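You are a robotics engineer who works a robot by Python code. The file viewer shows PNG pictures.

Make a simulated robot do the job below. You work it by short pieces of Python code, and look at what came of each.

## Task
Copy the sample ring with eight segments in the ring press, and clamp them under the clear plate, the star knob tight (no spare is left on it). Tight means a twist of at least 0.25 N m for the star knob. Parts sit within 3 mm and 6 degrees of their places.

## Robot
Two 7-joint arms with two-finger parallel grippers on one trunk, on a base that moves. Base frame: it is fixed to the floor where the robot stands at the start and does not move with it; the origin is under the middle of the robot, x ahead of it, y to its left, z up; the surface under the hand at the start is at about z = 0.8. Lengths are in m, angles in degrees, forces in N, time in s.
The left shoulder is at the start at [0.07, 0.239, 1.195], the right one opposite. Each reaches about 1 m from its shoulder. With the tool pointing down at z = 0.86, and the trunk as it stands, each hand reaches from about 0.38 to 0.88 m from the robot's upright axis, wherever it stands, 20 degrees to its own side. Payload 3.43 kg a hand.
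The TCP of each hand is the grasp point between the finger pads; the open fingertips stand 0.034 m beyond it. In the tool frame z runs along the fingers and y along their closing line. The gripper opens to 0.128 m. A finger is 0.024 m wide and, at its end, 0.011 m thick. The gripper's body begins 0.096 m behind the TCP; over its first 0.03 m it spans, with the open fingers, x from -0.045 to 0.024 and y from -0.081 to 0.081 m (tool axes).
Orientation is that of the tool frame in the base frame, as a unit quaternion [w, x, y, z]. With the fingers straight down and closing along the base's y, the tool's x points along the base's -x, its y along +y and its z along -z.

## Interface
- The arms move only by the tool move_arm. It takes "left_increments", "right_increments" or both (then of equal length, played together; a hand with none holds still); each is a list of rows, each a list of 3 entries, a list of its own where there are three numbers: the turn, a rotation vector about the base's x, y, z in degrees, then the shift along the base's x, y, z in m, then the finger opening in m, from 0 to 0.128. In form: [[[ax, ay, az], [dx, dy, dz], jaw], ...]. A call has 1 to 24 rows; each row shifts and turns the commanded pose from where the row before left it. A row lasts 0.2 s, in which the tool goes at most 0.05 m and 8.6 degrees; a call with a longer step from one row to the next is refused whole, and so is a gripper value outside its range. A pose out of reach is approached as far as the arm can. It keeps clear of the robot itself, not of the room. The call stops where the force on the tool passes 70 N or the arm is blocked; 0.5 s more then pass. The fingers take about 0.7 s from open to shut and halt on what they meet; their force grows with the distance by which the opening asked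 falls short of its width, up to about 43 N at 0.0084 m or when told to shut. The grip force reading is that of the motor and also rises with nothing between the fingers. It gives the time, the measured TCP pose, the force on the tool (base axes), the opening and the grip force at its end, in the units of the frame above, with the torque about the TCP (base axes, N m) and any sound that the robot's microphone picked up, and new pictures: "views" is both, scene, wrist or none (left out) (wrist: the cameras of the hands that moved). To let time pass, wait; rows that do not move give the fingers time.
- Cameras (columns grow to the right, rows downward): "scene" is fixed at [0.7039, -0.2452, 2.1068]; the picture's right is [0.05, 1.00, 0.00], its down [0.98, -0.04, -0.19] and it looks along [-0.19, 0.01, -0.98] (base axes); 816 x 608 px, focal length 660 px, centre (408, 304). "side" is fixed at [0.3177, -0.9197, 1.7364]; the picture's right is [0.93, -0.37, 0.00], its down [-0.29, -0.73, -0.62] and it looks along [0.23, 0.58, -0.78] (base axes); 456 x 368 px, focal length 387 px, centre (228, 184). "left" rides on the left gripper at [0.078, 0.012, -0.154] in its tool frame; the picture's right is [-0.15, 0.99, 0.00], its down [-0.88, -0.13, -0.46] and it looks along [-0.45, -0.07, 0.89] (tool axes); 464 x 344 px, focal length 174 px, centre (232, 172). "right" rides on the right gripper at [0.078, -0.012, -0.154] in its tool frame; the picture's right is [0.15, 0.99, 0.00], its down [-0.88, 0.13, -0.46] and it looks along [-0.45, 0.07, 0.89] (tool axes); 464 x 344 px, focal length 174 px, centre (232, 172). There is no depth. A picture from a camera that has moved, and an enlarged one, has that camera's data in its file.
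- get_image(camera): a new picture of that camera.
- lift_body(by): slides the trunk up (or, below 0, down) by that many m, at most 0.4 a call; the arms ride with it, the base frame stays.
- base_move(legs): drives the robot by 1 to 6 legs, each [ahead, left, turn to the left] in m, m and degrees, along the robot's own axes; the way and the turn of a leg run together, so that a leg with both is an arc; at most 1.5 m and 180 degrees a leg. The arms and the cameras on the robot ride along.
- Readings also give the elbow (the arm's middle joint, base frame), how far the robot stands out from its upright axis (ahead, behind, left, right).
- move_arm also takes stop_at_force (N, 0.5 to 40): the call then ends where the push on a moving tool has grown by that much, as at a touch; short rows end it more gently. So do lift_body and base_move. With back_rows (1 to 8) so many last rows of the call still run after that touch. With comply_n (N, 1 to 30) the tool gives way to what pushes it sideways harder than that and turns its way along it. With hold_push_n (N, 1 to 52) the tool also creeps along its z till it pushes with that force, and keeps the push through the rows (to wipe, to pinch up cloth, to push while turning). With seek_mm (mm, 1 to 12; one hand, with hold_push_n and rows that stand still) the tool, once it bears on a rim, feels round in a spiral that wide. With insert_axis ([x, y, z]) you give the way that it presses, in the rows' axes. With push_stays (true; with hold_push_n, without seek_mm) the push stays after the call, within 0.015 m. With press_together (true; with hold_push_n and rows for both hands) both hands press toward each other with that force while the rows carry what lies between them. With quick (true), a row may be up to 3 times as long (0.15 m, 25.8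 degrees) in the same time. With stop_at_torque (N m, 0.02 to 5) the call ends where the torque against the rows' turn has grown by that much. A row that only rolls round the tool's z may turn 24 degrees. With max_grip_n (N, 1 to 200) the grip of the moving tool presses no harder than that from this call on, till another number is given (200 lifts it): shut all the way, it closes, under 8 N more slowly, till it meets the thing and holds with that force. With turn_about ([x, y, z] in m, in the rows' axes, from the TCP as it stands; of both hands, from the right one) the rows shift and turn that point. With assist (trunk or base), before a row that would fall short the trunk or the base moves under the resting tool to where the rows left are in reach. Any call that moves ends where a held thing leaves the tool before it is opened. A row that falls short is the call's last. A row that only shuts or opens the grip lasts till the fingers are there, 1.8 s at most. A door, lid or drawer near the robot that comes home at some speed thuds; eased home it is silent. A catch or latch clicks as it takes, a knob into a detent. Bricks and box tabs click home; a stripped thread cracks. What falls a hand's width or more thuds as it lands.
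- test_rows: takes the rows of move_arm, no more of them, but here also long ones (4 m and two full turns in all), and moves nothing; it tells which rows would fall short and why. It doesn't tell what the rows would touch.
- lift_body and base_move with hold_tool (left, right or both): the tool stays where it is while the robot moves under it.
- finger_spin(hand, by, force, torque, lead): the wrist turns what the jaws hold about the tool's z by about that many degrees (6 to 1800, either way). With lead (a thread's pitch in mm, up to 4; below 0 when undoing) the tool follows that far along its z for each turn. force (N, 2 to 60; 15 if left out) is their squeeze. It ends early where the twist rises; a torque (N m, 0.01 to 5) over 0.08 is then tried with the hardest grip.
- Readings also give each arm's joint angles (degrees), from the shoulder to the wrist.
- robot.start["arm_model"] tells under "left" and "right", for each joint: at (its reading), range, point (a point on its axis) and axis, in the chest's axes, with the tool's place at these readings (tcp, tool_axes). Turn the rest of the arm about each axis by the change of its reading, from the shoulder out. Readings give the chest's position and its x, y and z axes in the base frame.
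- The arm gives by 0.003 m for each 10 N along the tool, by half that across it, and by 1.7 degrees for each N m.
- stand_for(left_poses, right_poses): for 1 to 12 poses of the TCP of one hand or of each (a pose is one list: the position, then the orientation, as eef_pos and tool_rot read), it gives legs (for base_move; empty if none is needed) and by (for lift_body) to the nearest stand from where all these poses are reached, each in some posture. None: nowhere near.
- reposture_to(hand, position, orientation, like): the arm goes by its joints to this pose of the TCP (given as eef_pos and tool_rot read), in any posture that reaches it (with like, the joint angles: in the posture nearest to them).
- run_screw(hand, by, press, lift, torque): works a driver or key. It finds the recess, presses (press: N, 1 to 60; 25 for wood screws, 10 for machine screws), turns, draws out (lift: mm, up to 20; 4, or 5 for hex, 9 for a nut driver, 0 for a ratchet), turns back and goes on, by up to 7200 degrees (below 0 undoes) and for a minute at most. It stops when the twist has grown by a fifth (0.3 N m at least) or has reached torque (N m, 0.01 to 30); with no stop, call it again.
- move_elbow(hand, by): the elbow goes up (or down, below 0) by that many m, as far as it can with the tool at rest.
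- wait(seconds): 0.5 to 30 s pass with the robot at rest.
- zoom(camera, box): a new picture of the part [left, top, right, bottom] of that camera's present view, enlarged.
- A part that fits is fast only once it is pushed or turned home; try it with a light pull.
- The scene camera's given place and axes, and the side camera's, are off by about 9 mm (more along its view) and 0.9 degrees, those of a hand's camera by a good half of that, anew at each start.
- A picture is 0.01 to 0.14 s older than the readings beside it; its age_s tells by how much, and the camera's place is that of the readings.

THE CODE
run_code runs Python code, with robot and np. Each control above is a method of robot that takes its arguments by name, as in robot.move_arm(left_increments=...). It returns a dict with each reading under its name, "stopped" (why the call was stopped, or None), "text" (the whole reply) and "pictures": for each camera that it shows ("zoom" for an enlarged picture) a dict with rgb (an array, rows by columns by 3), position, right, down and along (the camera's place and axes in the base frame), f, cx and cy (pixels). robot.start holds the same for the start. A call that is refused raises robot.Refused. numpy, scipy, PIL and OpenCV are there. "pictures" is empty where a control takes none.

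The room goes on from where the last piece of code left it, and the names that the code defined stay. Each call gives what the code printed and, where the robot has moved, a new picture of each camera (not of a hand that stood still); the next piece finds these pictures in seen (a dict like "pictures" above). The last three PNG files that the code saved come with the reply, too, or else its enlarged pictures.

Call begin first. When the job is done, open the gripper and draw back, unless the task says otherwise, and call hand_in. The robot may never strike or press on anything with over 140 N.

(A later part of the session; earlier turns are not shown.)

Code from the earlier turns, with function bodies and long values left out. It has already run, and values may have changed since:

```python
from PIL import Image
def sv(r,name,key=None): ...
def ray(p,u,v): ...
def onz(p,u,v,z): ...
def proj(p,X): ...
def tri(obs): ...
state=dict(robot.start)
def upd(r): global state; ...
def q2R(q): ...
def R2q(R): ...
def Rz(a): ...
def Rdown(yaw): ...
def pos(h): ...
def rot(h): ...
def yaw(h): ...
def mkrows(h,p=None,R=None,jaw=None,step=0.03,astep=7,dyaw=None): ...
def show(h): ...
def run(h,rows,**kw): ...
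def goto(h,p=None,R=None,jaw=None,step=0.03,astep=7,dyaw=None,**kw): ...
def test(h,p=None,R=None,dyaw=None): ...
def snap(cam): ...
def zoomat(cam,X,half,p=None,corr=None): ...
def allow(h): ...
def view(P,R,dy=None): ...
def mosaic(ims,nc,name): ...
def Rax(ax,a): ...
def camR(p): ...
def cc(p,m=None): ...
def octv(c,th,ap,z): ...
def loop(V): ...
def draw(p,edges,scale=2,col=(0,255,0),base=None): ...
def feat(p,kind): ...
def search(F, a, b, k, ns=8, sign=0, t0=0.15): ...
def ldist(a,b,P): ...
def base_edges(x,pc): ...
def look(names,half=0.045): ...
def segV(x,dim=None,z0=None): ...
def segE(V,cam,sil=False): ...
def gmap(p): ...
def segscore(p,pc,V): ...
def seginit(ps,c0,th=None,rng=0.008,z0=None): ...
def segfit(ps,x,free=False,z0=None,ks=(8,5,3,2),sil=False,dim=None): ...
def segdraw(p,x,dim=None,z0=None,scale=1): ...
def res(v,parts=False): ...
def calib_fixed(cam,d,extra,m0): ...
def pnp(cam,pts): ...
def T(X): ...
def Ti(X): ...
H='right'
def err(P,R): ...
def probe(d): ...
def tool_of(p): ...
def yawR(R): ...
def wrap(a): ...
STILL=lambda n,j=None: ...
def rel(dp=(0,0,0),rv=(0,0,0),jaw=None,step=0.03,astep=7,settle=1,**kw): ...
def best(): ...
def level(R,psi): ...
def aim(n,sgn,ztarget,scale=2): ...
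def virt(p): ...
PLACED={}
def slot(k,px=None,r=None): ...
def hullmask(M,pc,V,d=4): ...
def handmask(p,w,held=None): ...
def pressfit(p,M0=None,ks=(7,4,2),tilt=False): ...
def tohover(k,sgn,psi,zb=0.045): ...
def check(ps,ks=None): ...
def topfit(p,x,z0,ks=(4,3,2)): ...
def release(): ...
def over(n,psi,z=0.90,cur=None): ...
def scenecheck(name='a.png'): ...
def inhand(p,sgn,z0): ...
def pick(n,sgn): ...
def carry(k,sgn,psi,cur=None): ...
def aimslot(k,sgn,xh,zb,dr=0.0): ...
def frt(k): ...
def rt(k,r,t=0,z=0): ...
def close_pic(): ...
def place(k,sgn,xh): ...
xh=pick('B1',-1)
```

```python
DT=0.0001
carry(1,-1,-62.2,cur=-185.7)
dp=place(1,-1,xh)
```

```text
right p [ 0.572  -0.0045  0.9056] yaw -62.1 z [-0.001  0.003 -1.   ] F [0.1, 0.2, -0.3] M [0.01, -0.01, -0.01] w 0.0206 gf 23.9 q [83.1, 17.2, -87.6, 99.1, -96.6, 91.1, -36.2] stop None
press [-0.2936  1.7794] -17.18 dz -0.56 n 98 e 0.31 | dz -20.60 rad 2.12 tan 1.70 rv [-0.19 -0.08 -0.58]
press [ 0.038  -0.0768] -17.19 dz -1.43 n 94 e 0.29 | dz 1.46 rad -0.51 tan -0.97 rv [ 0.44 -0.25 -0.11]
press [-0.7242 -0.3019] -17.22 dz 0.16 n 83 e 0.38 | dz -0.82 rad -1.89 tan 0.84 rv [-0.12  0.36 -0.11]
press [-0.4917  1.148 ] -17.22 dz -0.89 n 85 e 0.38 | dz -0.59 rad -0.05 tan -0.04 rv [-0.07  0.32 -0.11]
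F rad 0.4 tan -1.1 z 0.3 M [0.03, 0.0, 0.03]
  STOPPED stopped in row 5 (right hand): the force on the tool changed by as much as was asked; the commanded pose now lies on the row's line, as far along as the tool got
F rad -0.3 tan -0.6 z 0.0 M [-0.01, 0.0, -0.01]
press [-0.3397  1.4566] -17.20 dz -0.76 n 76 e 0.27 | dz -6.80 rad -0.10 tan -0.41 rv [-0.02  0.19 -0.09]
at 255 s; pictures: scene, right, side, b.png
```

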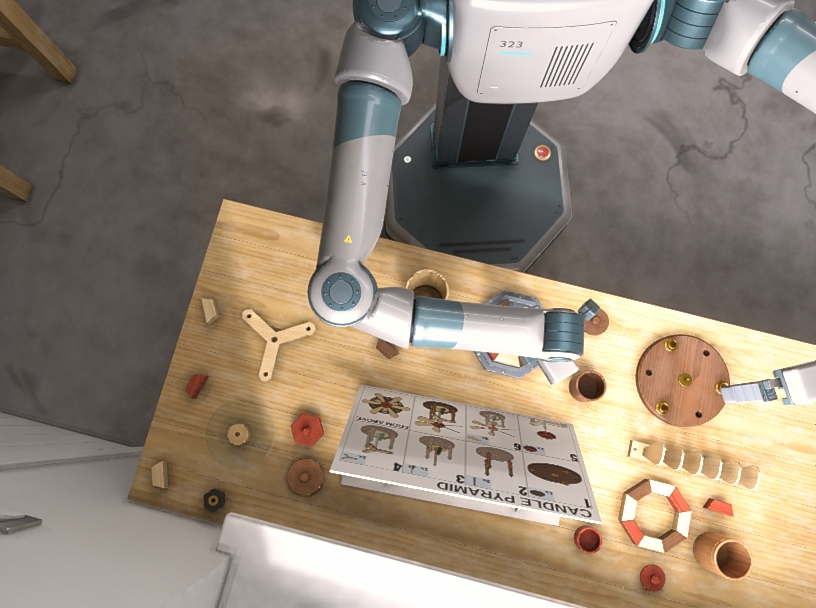

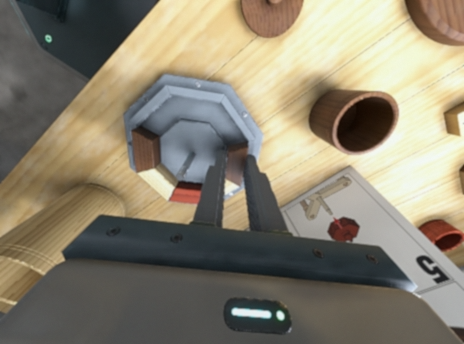

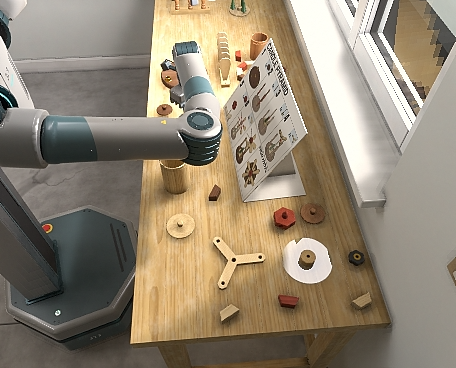

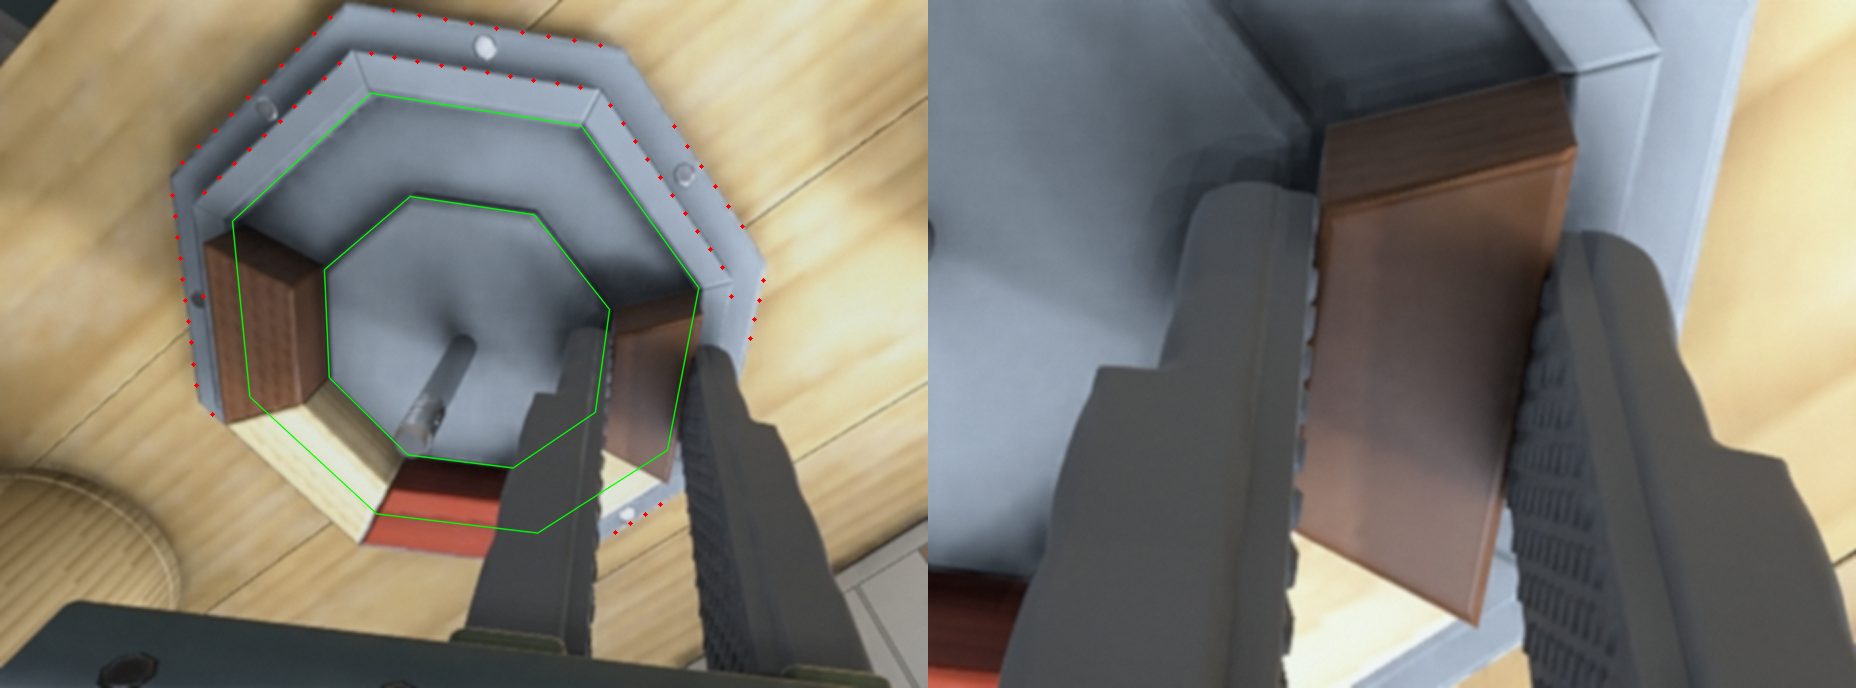

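```python
def retry(k,sgn,xh,dr=-0.0007):
    rel([0,0,0.002],settle=1)
    dp,rv,im=aimslot(k,sgn,xh,0.0,dr);rel([dp[0],dp[1],0],settle=2)
    dp,rv,im=aimslot(k,sgn,xh,0.0,dr);rel([dp[0]*.7,dp[1]*.7,0],settle=1)
    r=rel([0,0,dp[2]-0.002],step=0.002,settle=1,stop_at_force=4);frt(k)
    dp,rv,im=aimslot(k,sgn,xh,0.0);mosaic([im,close_pic()],2,'b.png');return dp
dp=retry(1,-1,xh)
```

```text
press [-0.5653  2.3242] -17.19 dz -1.37 n 75 e 0.33 | dz -8.84 rad -0.79 tan -0.62 rv [-0.07  0.28 -0.11]
press [-0.6058  0.3225] -17.27 dz -0.03 n 81 e 0.35 | dz -9.03 rad -0.01 tan 0.35 rv [-0.13  0.29 -0.12]
  STOPPED stopped in row 7 (right hand): the force on the tool changed by as much as was asked; the commanded pose now lies on the row's line, as far along as the tool got
F rad 0.2 tan -0.7 z -0.1 M [-0.02, -0.01, 0.0]
press [-1.3344  0.9586] -17.21 dz -0.15 n 75 e 0.34 | dz -1.63 rad 1.19 tan 0.82 rv [-0.09  0.31 -0.12]
at 258 s; pictures: scene, right, side, b.png
```

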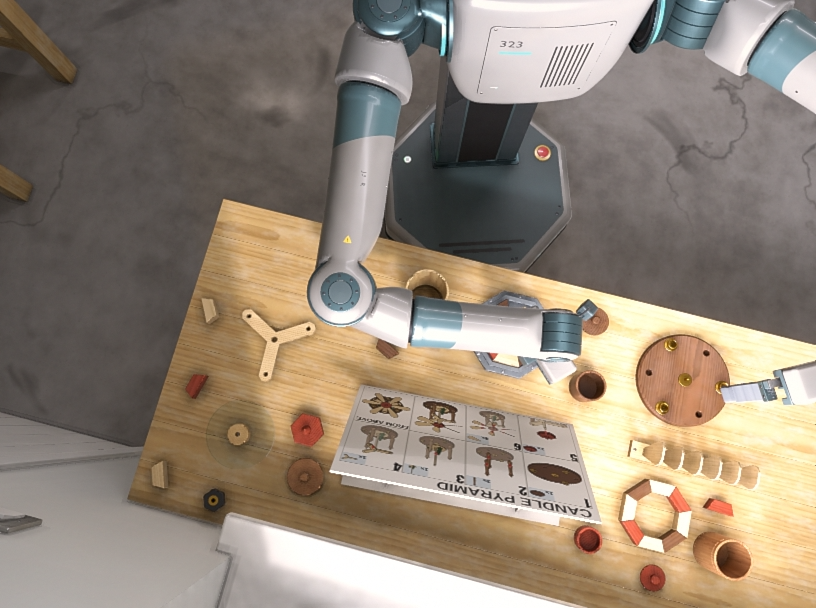

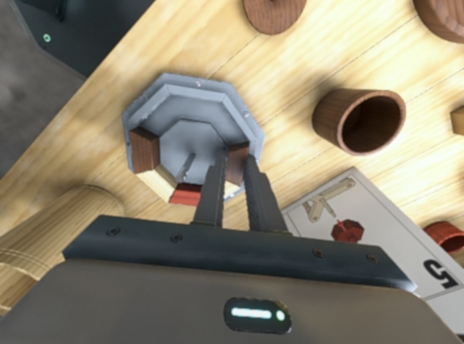

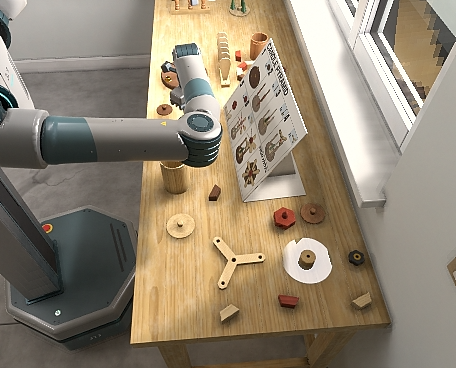

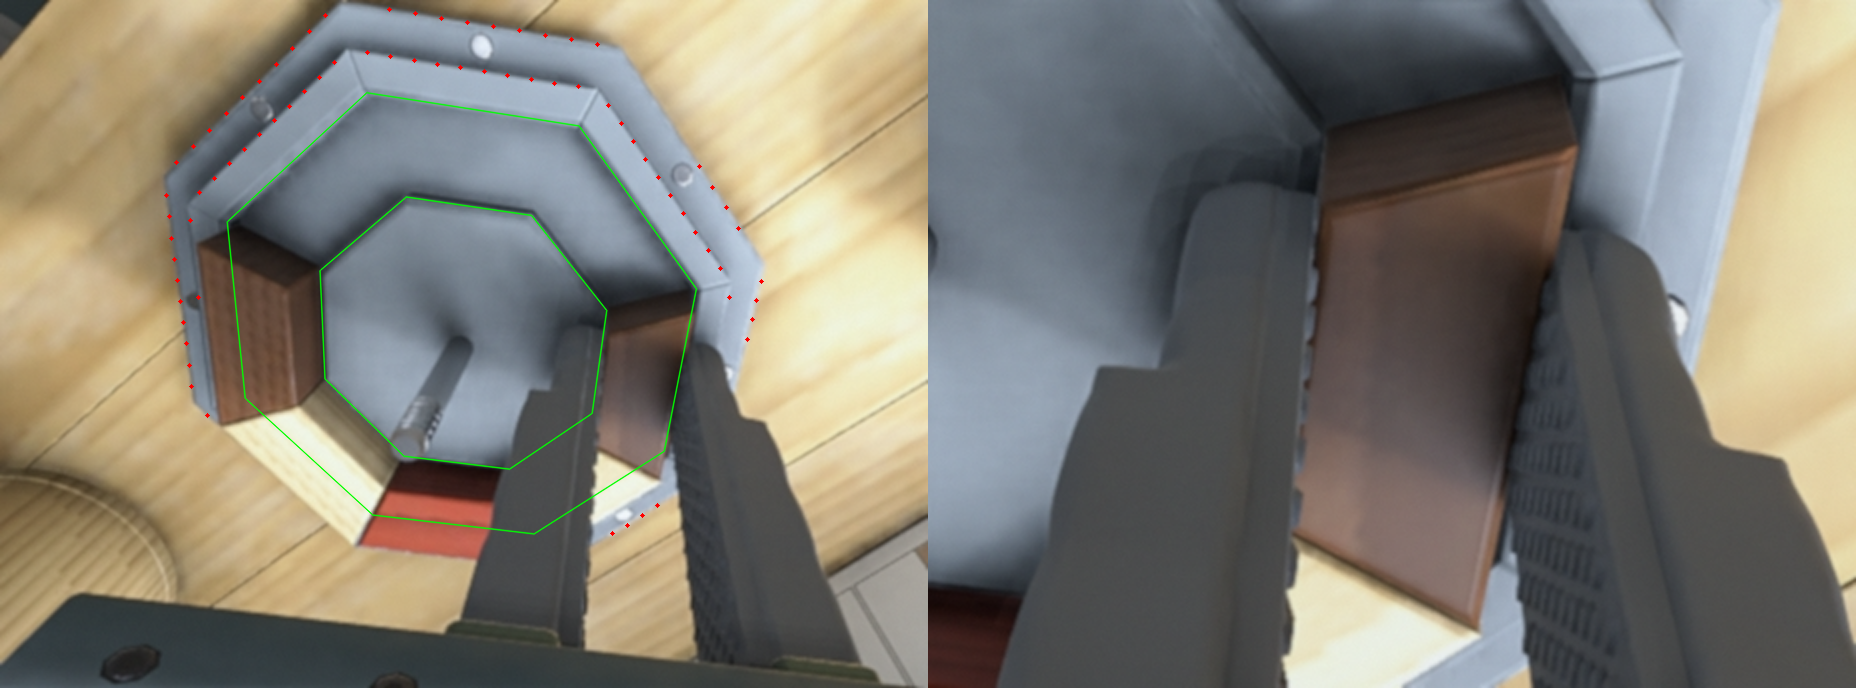

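```python
rel(rt(1,0.0006,0.0005),settle=2);dp,rv,im=aimslot(1,-1,xh,0.0)
release();PLACED[1]='B1'
over('L3',-168.2)
z=scenecheck('c.png')
xh=pick('L3',-1)
```

```text
press [-0.5959  0.4372] -17.19 dz -0.47 n 77 e 0.35 | dz -1.62 rad 0.20 tan 0.76 rv [-0.08  0.28 -0.16]
right p [ 0.4465 -0.6191  0.9008] yaw -168.1 z [ 0.002  0.002 -1.   ] F [0.7, -0.4, -0.6] M [0.03, 0.01, -0.02] w 0.0499 gf 0.1 q [71.8, 88.9, -79.6, 102.6, -92.1, 82.2, 1.9] stop None
scene slot 5 B2 rad -1.35 tan 0.62 yaw 0.51 e 0.08
scene slot 6 L1 rad 0.07 tan -0.10 yaw -0.01 e 0.35
scene slot 7 R1 rad -0.29 tan 0.49 yaw -0.04 e 0.48
scene slot 0 L2 rad 0.17 tan -0.58 yaw -0.09 e 0.31
scene slot 1 B1 rad 0.22 tan -0.63 yaw -0.05 e 0.21
aim L3 [  0.4446  -0.6208 281.4609] e 0.11 dp [ -2.5417  -2.521  -31.5317] rv [-0.0277  0.0548 -0.4903]
aim L3 [  0.4472  -0.6213 281.4988] e 0.34 dp [  3.7746  -0.5934 -23.2759] rv [-0.2686 -0.0026  0.0359]
right p [ 0.4488 -0.6228  0.8457] yaw -168.6 z [ 0.  0. -1.] F [0.1, 0.1, -0.4] M [0.01, 0.03, -0.02] w 0.0208 gf 24.3 q [66.8, 87.1, -82.3, 100.2, -94.1, 74.8, 2.2] stop None
z 0.8456 0.8457973956864071 0.84523418772348 0.84596435481953
inhand [  0.2629  -0.1     90.     -45.849 ] {(1, 2): -2.9, (5, 6): 1.5, (3, 0): -0.5}
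at 277 s; pictures: scene, right, side, raw.png, c.png, a.png
```

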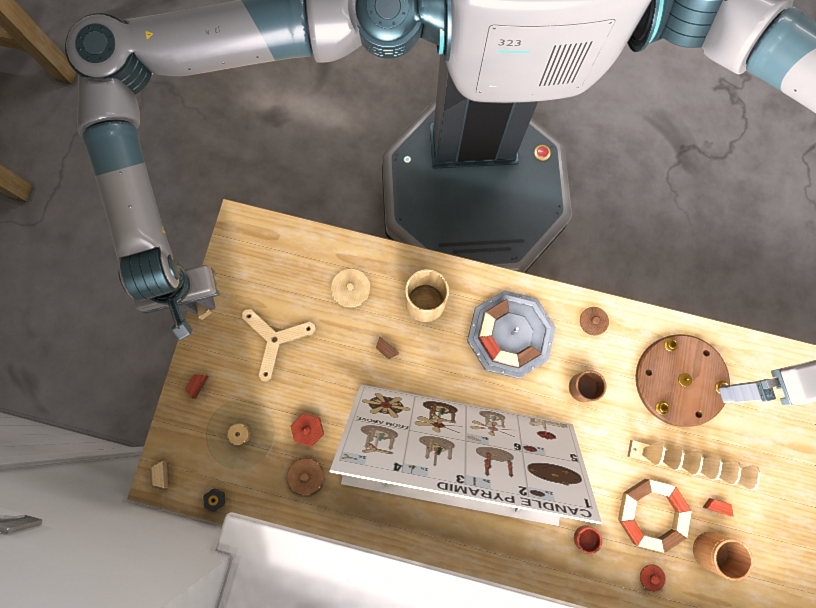

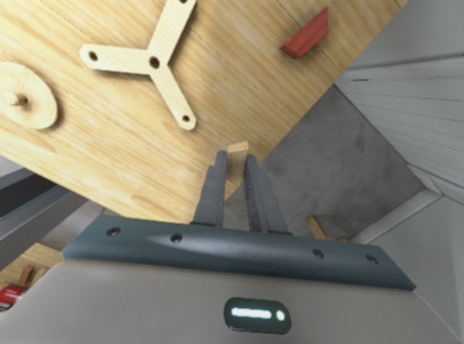

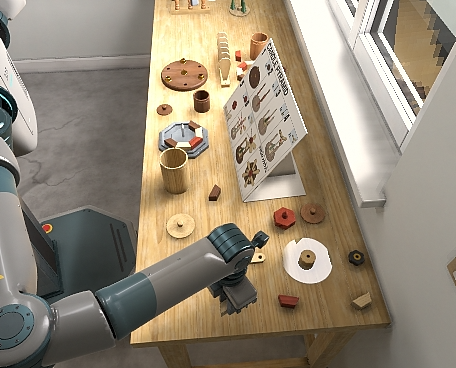

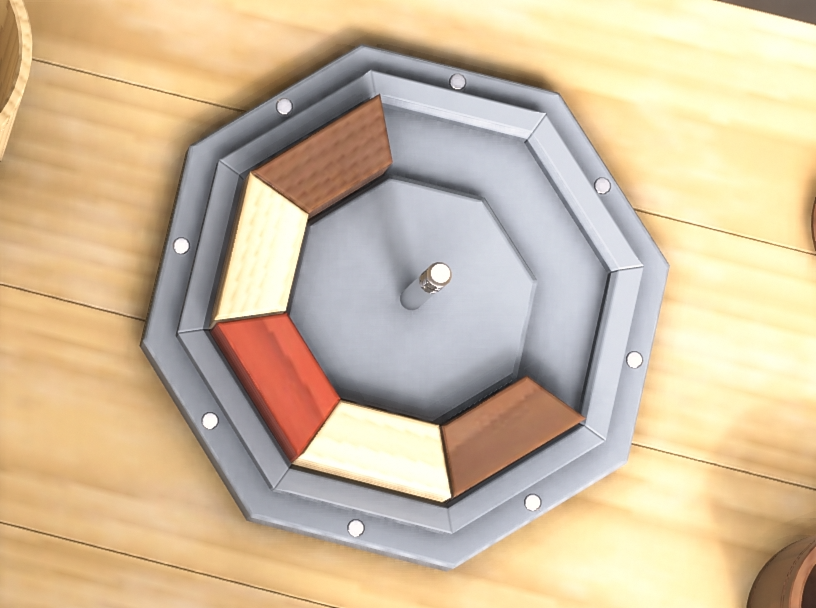

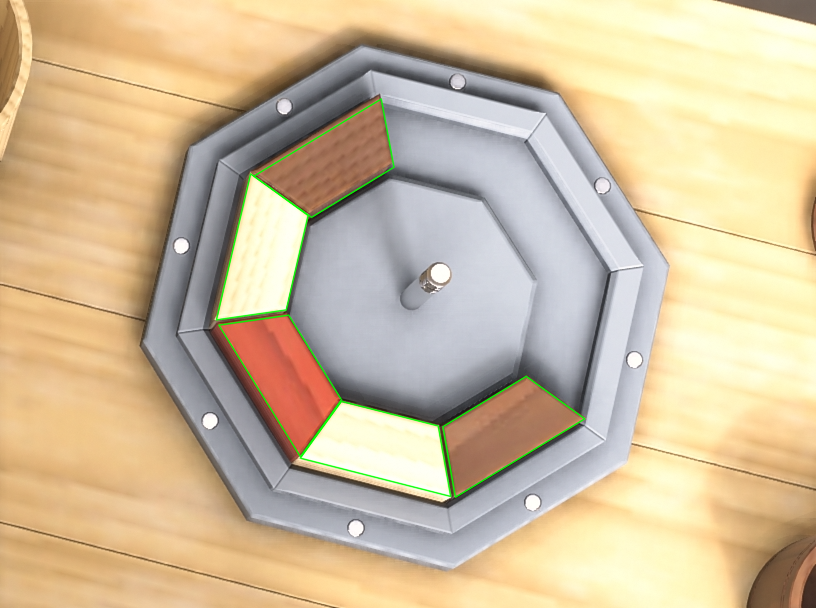

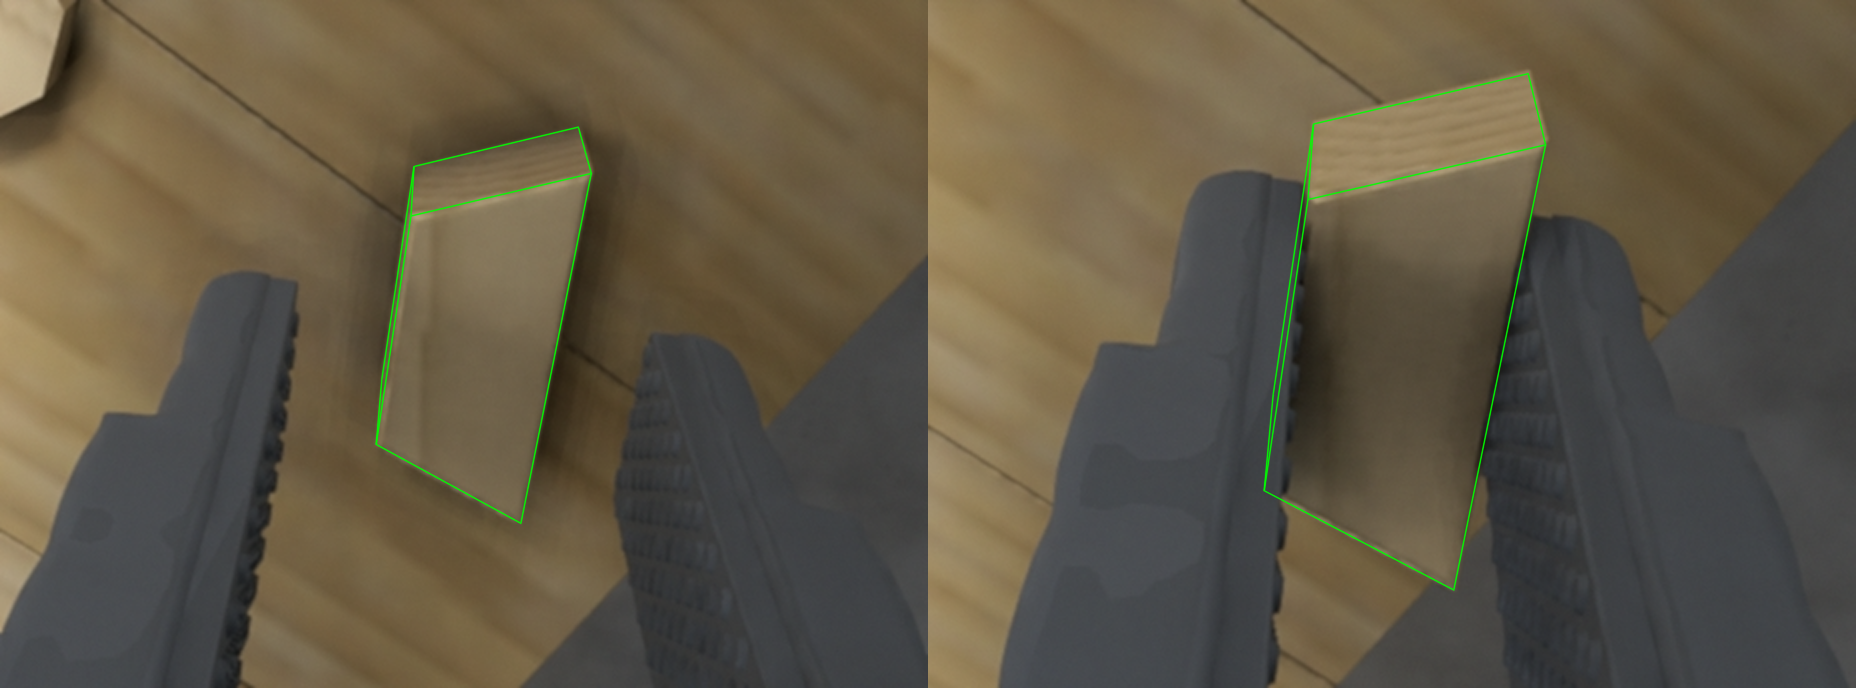

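```python
def place(k,sgn,xh):
    d0=-0.0006 if sgn<0 else -0.0002
    dp,rv,im=aimslot(k,sgn,xh,0.027,0.002);rel(dp,rv,step=0.01,settle=2)
    dp,rv,im=aimslot(k,sgn,xh,0.027,0.002);rel([dp[0]*.8,dp[1]*.8,0],rv*0.5,settle=1)
    r=rel([0,0,dp[2]-0.0155],step=0.004,settle=2,stop_at_force=4)
    if r['stopped']: show(H);Image.fromarray(close_pic()).save('b.png');raise RuntimeError('early touch')
    dp,rv,im=aimslot(k,sgn,xh,0.011,d0);rel(dp,settle=2,step=0.001)
    dp,rv,im=aimslot(k,sgn,xh,0.011,d0);rel([dp[0]*0.7,dp[1]*0.7,0],settle=1);frt(k)
    r=rel([0,0,dp[2]-0.011-0.002],step=0.002,settle=1,stop_at_force=4);frt(k)
    dp,rv,im=aimslot(k,sgn,xh,0.0)
    mosaic([im,close_pic()],2,'b.png')
    return dp
DT=-0.0001
carry(2,-1,-17.2)
dp=place(2,-1,xh)
```

```text
right p [0.541  0.0188 0.902 ] yaw -17.4 z [-0.004  0.003 -1.   ] F [0.4, -0.3, -0.5] M [0.0, 0.03, 0.01] w 0.0208 gf 24.8 q [81.4, 14.8, -87.7, 102.3, -98.2, 91.7, -75.5] stop None
press [-1.1449  0.0235] -17.15 dz -0.05 n 101 e 0.52 | dz -17.95 rad 4.21 tan 2.44 rv [-0.12 -0.24 -0.37]
press [-1.2086  1.5775] -17.18 dz -0.07 n 92 e 0.31 | dz 0.87 rad 0.94 tan -0.17 rv [ 0.03  0.3  -0.35]
press [-2.0011  0.1423] -17.17 dz -1.14 n 83 e 0.31 | dz -0.67 rad -2.52 tan 0.00 rv [0.08 0.19 0.13]
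press [-1.5367  1.4044] -17.15 dz -0.22 n 87 e 0.35 | dz 0.29 rad -0.09 tan 0.37 rv [0.03 0.25 0.07]
F rad 0.4 tan -0.8 z -0.7 M [0.03, 0.01, -0.02]
  STOPPED stopped in row 7 (right hand): the force on the tool changed by as much as was asked; the commanded pose now lies on the row's line, as far along as the tool got
F rad 0.6 tan 0.4 z -0.4 M [0.02, -0.02, 0.01]
press [-1.443   0.2264] -17.16 dz -0.50 n 79 e 0.29 | dz -2.11 rad 0.08 tan 0.49 rv [0.01 0.19 0.11]
at 292 s; pictures: scene, right, side, b.png
```

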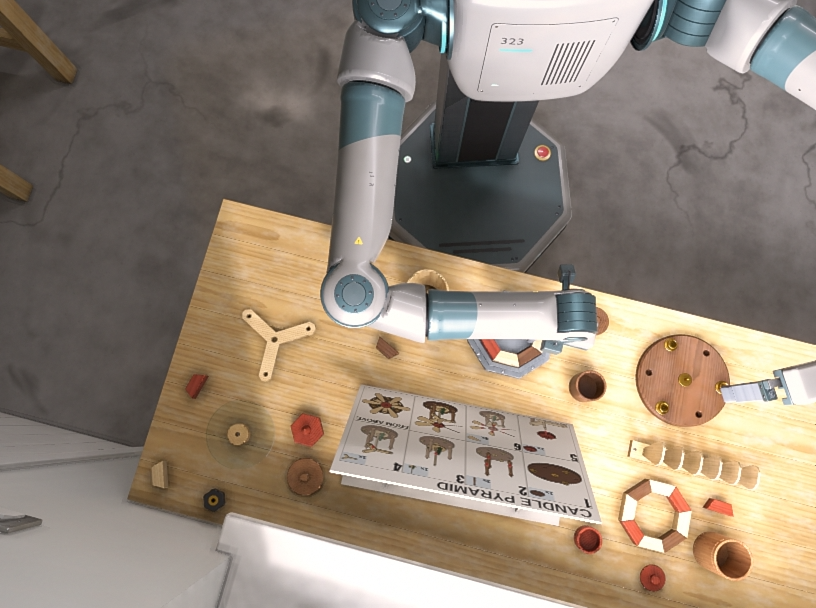

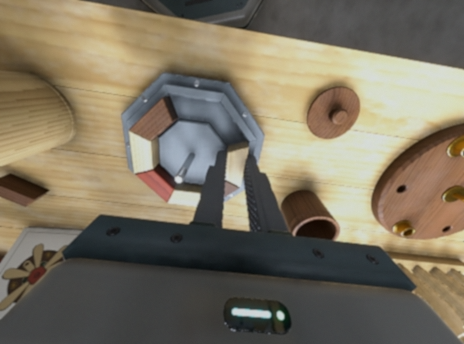

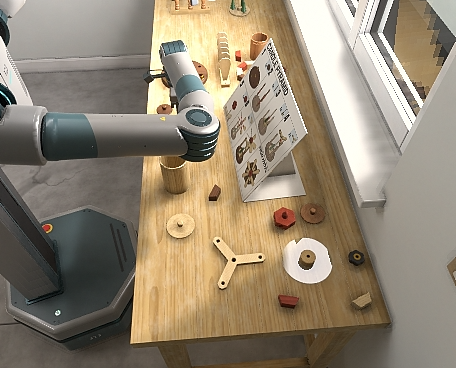

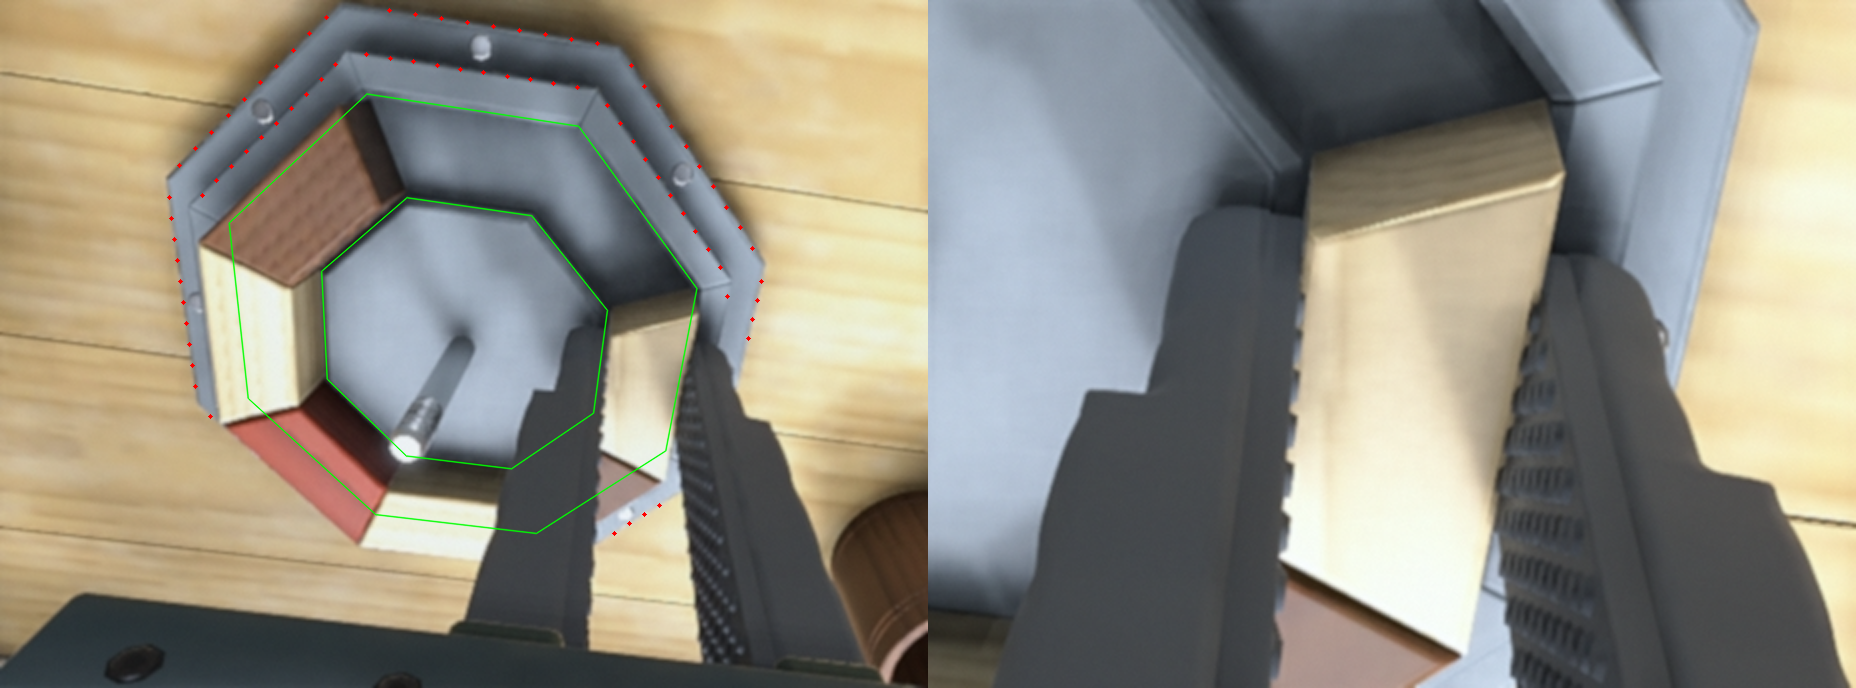

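```python
release();PLACED[2]='L3'
over('R2',-30.6)
z=scenecheck('c.png')
xh=pick('R2',-1)
```

```text
right p [ 0.5925 -0.6493  0.9007] yaw -30.7 z [ 0.004 -0.001 -1.   ] F [-0.3, -0.1, -0.7] M [0.01, 0.0, 0.02] w 0.0505 gf 0.1 q [78.9, 69.1, -82.2, 71.5, -93.1, 85.9, -147.0] stop None
scene slot 5 B2 rad -1.35 tan 0.62 yaw 0.51 e 0.08
scene slot 6 L1 rad 0.07 tan -0.11 yaw -0.02 e 0.34
scene slot 7 R1 rad -0.29 tan 0.48 yaw -0.07 e 0.50
scene slot 0 L2 rad 0.14 tan -0.65 yaw 0.26 e 0.25
scene slot 1 B1 rad 0.24 tan 0.39 yaw -0.20 e 0.14
scene slot 2 L3 rad 0.09 tan -0.92 yaw -0.49 e 0.65
aim R2 [ 0.5915 -0.6497 59.194 ] e 0.21 dp [ -0.7379  -1.1968 -32.9465] rv [ 0.0544  0.1988 -0.061 ]
aim R2 [ 0.5917 -0.6493 59.1916] e 0.10 dp [ -0.5533   0.4245 -22.1857] rv [-0.1814 -0.1459 -0.0553]
right p [ 0.5911 -0.6514  0.8466] yaw -30.7 z [ 0.002  0.006 -1.   ] F [0.3, -0.2, -0.1] M [-0.01, 0.03, 0.0] w 0.0205 gf 24.6 q [73.6, 67.9, -82.8, 69.1, -92.8, 80.1, -148.3] stop None
z 0.8456 0.8460154047845221 0.8464615464463506 0.8456950955484729
inhand [  0.4764  -0.1     90.     -46.143 ] {(1, 2): -3.4, (5, 6): 0.8, (3, 0): -0.1}
at 312 s; pictures: scene, right, side, raw.png, c.png, a.png
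```

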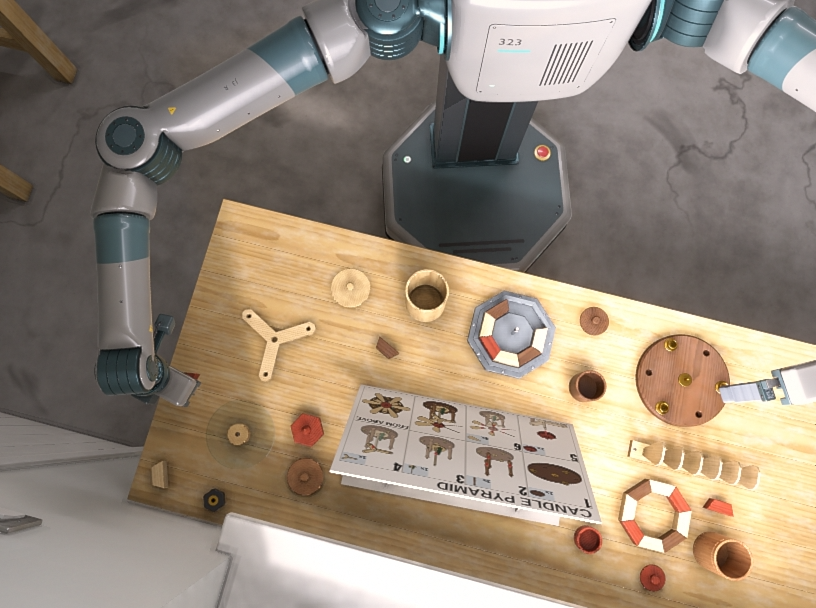

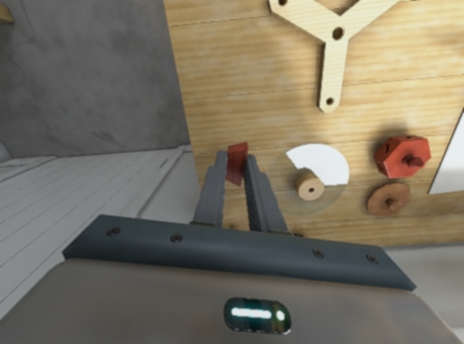

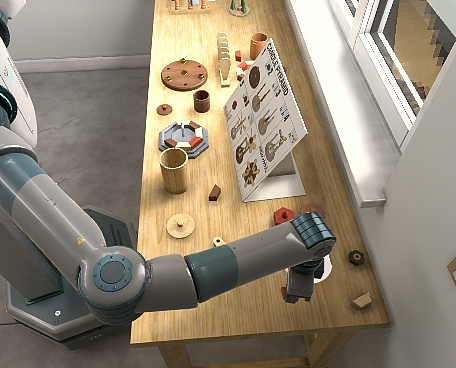

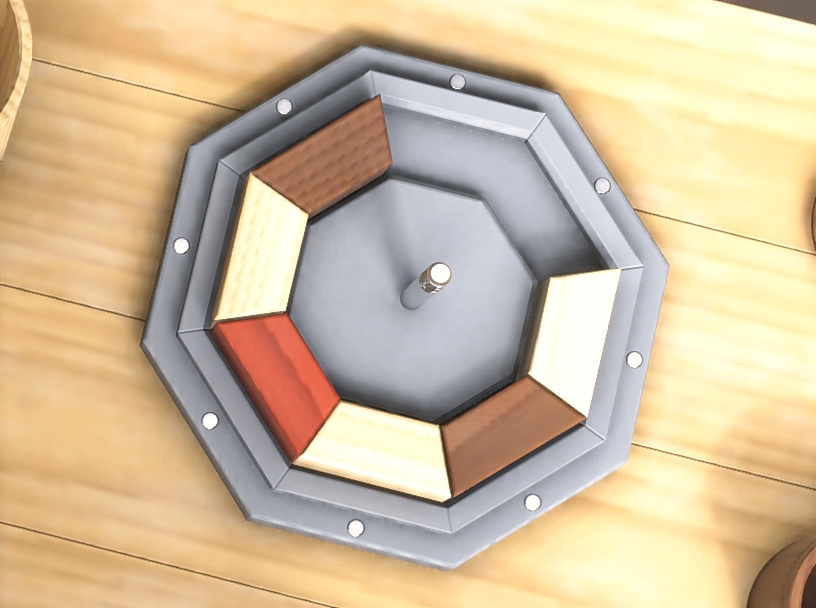

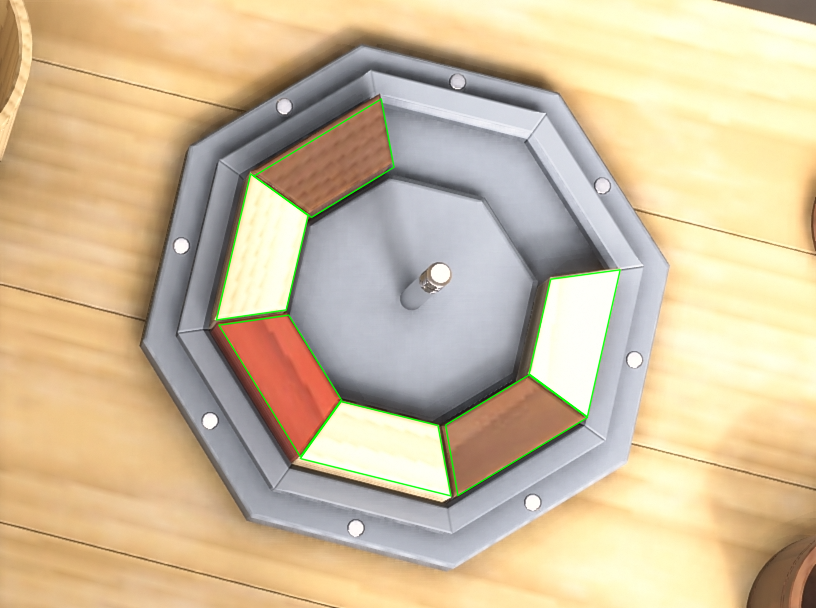

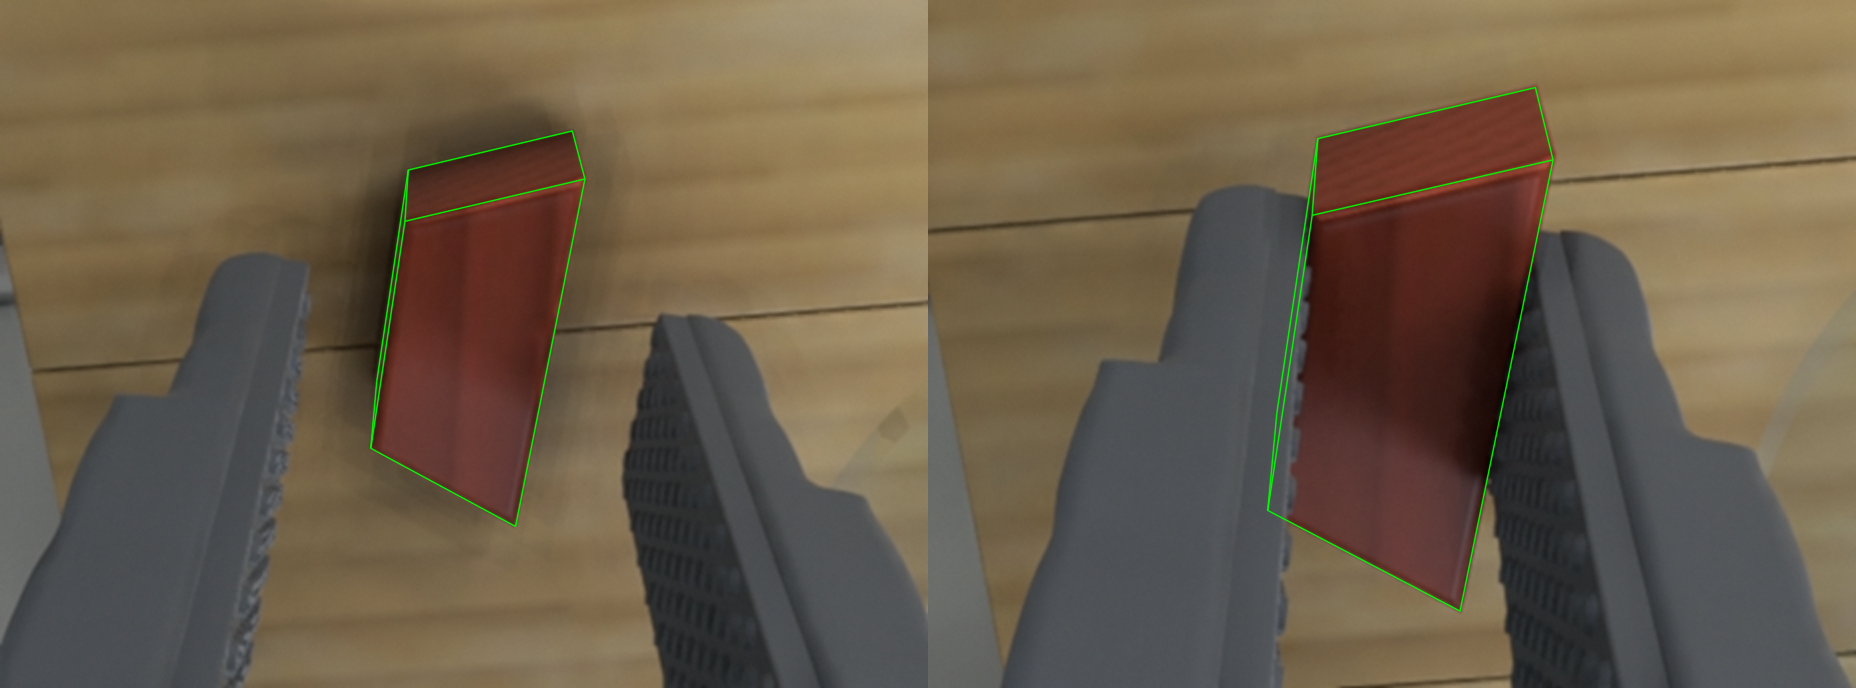

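```python
DT=-0.0002
carry(3,-1,27.8)
dp=place(3,-1,xh)
```

```text
right p [0.5023 0.0148 0.9077] yaw 27.8 z [ 0.    -0.002 -1.   ] F [0.3, 0.3, -0.2] M [0.0, -0.03, -0.02] w 0.0205 gf 24.7 q [80.9, 15.6, -87.9, 109.5, -98.6, 92.7, -114.1] stop None
press [-0.4878 -1.0331] -17.15 dz -0.48 n 91 e 0.20 | dz -21.82 rad 4.36 tan 0.87 rv [ 0.11  0.07 -0.33]
press [-1.4268 -0.5536] -17.15 dz -0.09 n 88 e 0.21 | dz 0.40 rad 0.19 tan 1.95 rv [-0.27 -0.06  0.18]
press [-1.7149 -0.1501] -17.14 dz 0.71 n 82 e 0.23 | dz -0.30 rad -3.94 tan 0.37 rv [-0.26 -0.05  0.15]
press [-1.4908 -0.9029] -17.17 dz -0.04 n 84 e 0.25 | dz 0.57 rad 0.23 tan 0.45 rv [-0.27 -0.17  0.23]
F rad 0.2 tan 0.4 z -0.1 M [0.0, 0.01, 0.01]
  STOPPED stopped in row 8 (right hand): the force on the tool changed by as much as was asked; the commanded pose now lies on the row's line, as far along as the tool got
F rad -0.5 tan -0.5 z 0.4 M [-0.03, 0.02, 0.01]
press [-0.6244  0.1567] -17.14 dz -0.95 n 79 e 0.26 | dz -1.69 rad 0.54 tan -0.75 rv [-0.26 -0.21  0.2 ]
at 328 s; pictures: scene, right, side, b.png
```

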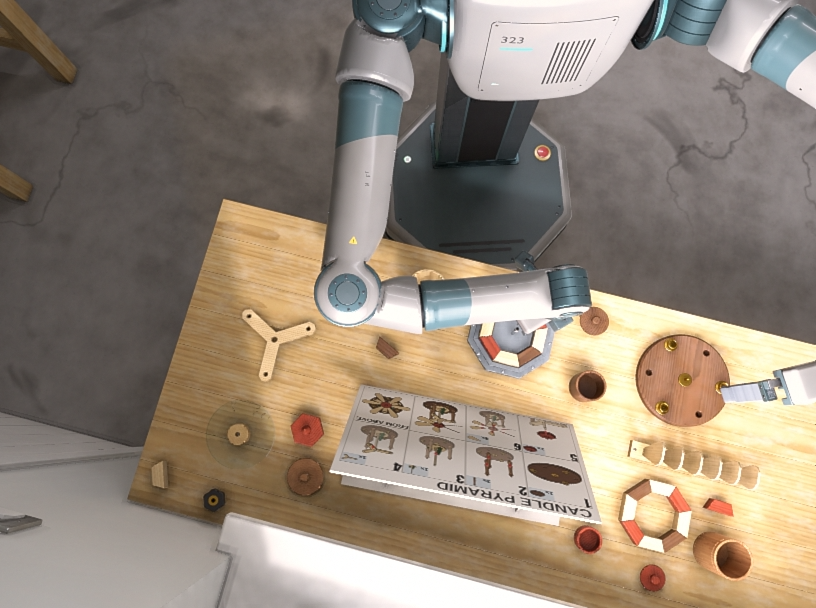

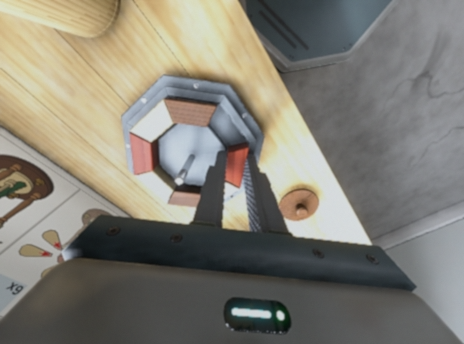

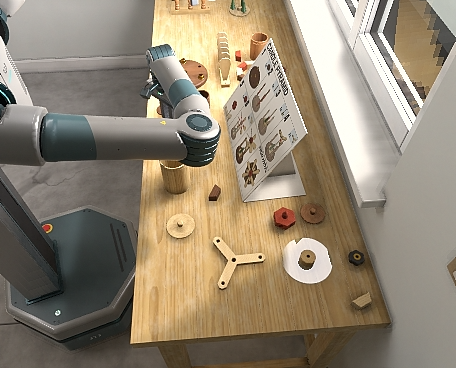

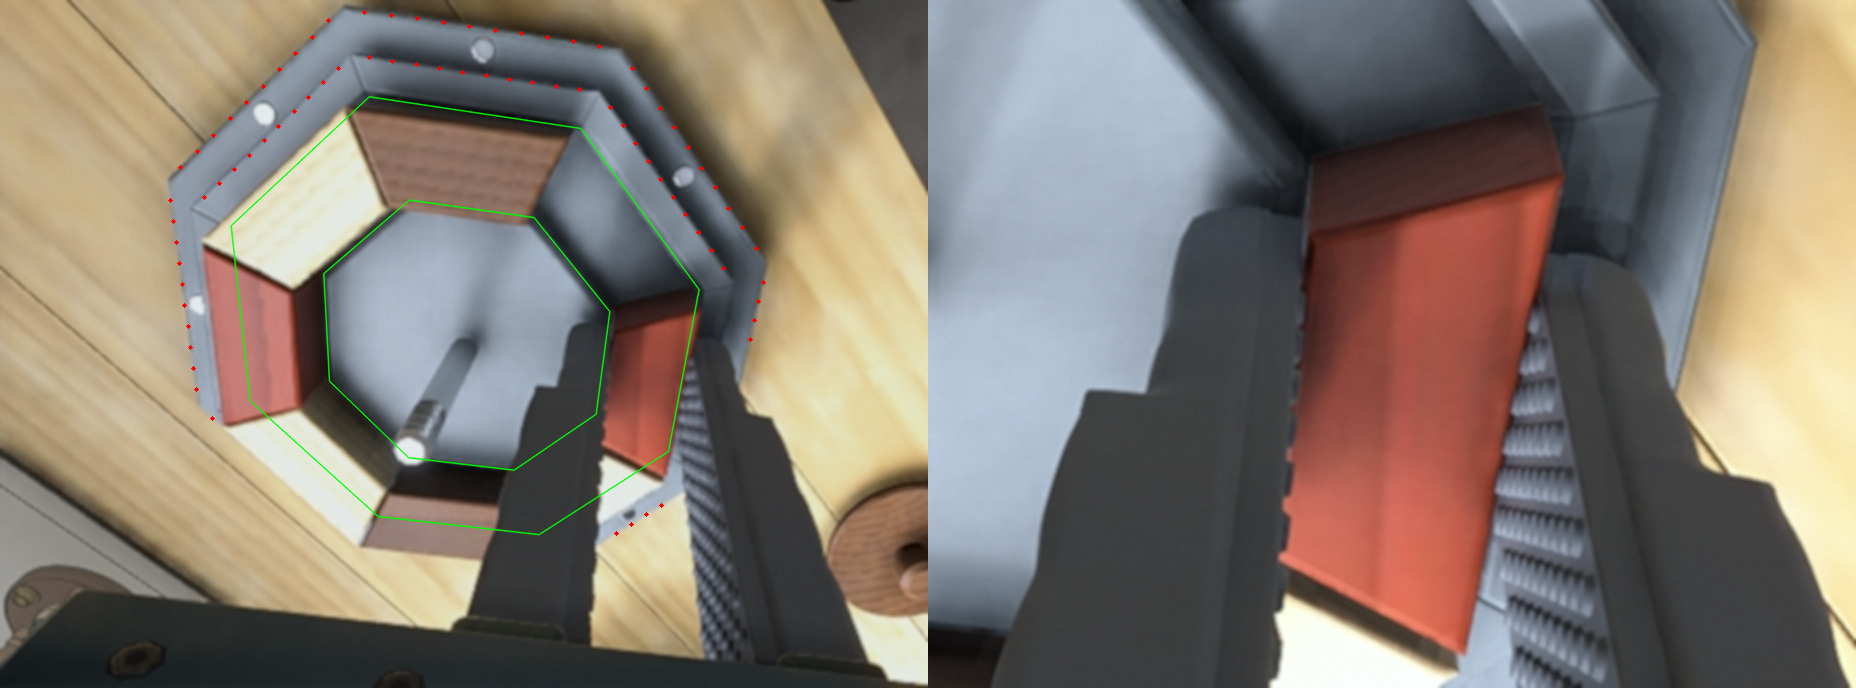

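```python
rel(rt(3,0.0001,-0.0008),settle=2);dp,rv,im=aimslot(3,-1,xh,0.0)
release();PLACED[3]='R2'
t,R=best();rel([0,0,1.04-t[2]],settle=0)
goto(H,[0.45,-0.36,1.06],Rdown(-20),jaw=0.05);show(H)
z=scenecheck('c.png')
print(test('left',[0.34,0.47,1.17],Rdown(10)))
goto('left',[0.34,0.47,1.17],Rdown(10));show('left')
print(state['text'])
```

```text
press [-0.0856 -0.1673] -17.12 dz -1.25 n 80 e 0.24 | dz -1.82 rad 0.34 tan 0.24 rv [-0.36 -0.16  0.17]
right p [ 0.45   -0.3643  1.0602] yaw -20.0 z [ 0.002 -0.    -1.   ] F [0.3, 0.9, -0.8] M [-0.01, 0.02, 0.01] w 0.05 gf 0.1 q [93.6, 69.4, -76.5, 127.3, -78.9, 102.4, -100.8] stop None
scene slot 5 B2 rad -1.34 tan 0.59 yaw 0.47 e 0.08
scene slot 6 L1 rad 0.06 tan -0.13 yaw -0.02 e 0.36
scene slot 7 R1 rad -0.30 tan 0.49 yaw -0.07 e 0.48
scene slot 0 L2 rad 0.15 tan -0.58 yaw -0.06 e 0.30
scene slot 1 B1 rad 0.26 tan 0.42 yaw -0.21 e 0.13
scene slot 2 L3 rad 0.12 tan -0.90 yaw -0.47 e 0.65
scene slot 3 R2 rad 0.48 tan -0.79 yaw -0.47 e 0.26
every row is in reach
left p [0.3405 0.4671 1.1708] yaw 10.1 z [ 0.002  0.    -1.   ] F [-0.6, 0.4, 0.1] M [0.02, -0.03, 0.04] w 0.128 gf 0.0 q [151.6, 85.7, -115.2, 127.3, -63.2, 115.4, -123.1] stop None
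time: 343.4
left_eef_pos: [0.3405, 0.4671, 1.1708]
left_tool_rot: [0.001, -0.088, 0.996, 0.0]
left_ft_force: [-0.6, 0.4, 0.1]
left_moment: [0.02, -0.03, 0.04]
left_grip_width: 0.128
left_grip_force: 0.0
left_joint angles: [151.6, 85.7, -115.2, 127.3, -63.2, 115.4, -123.1]
left_elbow: [0.1113, 0.6643, 1.2485]
right_eef_pos: [0.4485, -0.3641, 1.0592]
right_tool_rot: [0.0, 0.174, 0.985, -0.001]
right_ft_force: [-0.4, -0.1, 0.3]
right_moment: [0.0, -0.03, 0.01]
right_grip_width: 0.05
right_grip_force: 0.1
right_joint angles: [93.5, 69.4, -77.2, 127.2, -79.3, 101.8, -101.0]
right_elbow: [0.25, -0.6281, 1.2211]
left joints allow a turn about the tool's z of: [40.0, -290.0]
trunk travel left (down, up): [-0.68, 0.26]
robot x, y, heading: [-0.0015, 0.0032, -0.3]
stands out: [0.502, 0.299, 0.74, 0.705]
chest position: [0.0027, -0.0011, 1.2024]
chest axes: [[1.0, 0.0, -0.0024], [0.0, 1.0, -0.0002], [0.0024, 0.0002, 1.0]]
at 343 s; pictures: scene, right, left, side, raw.png, c.png
```

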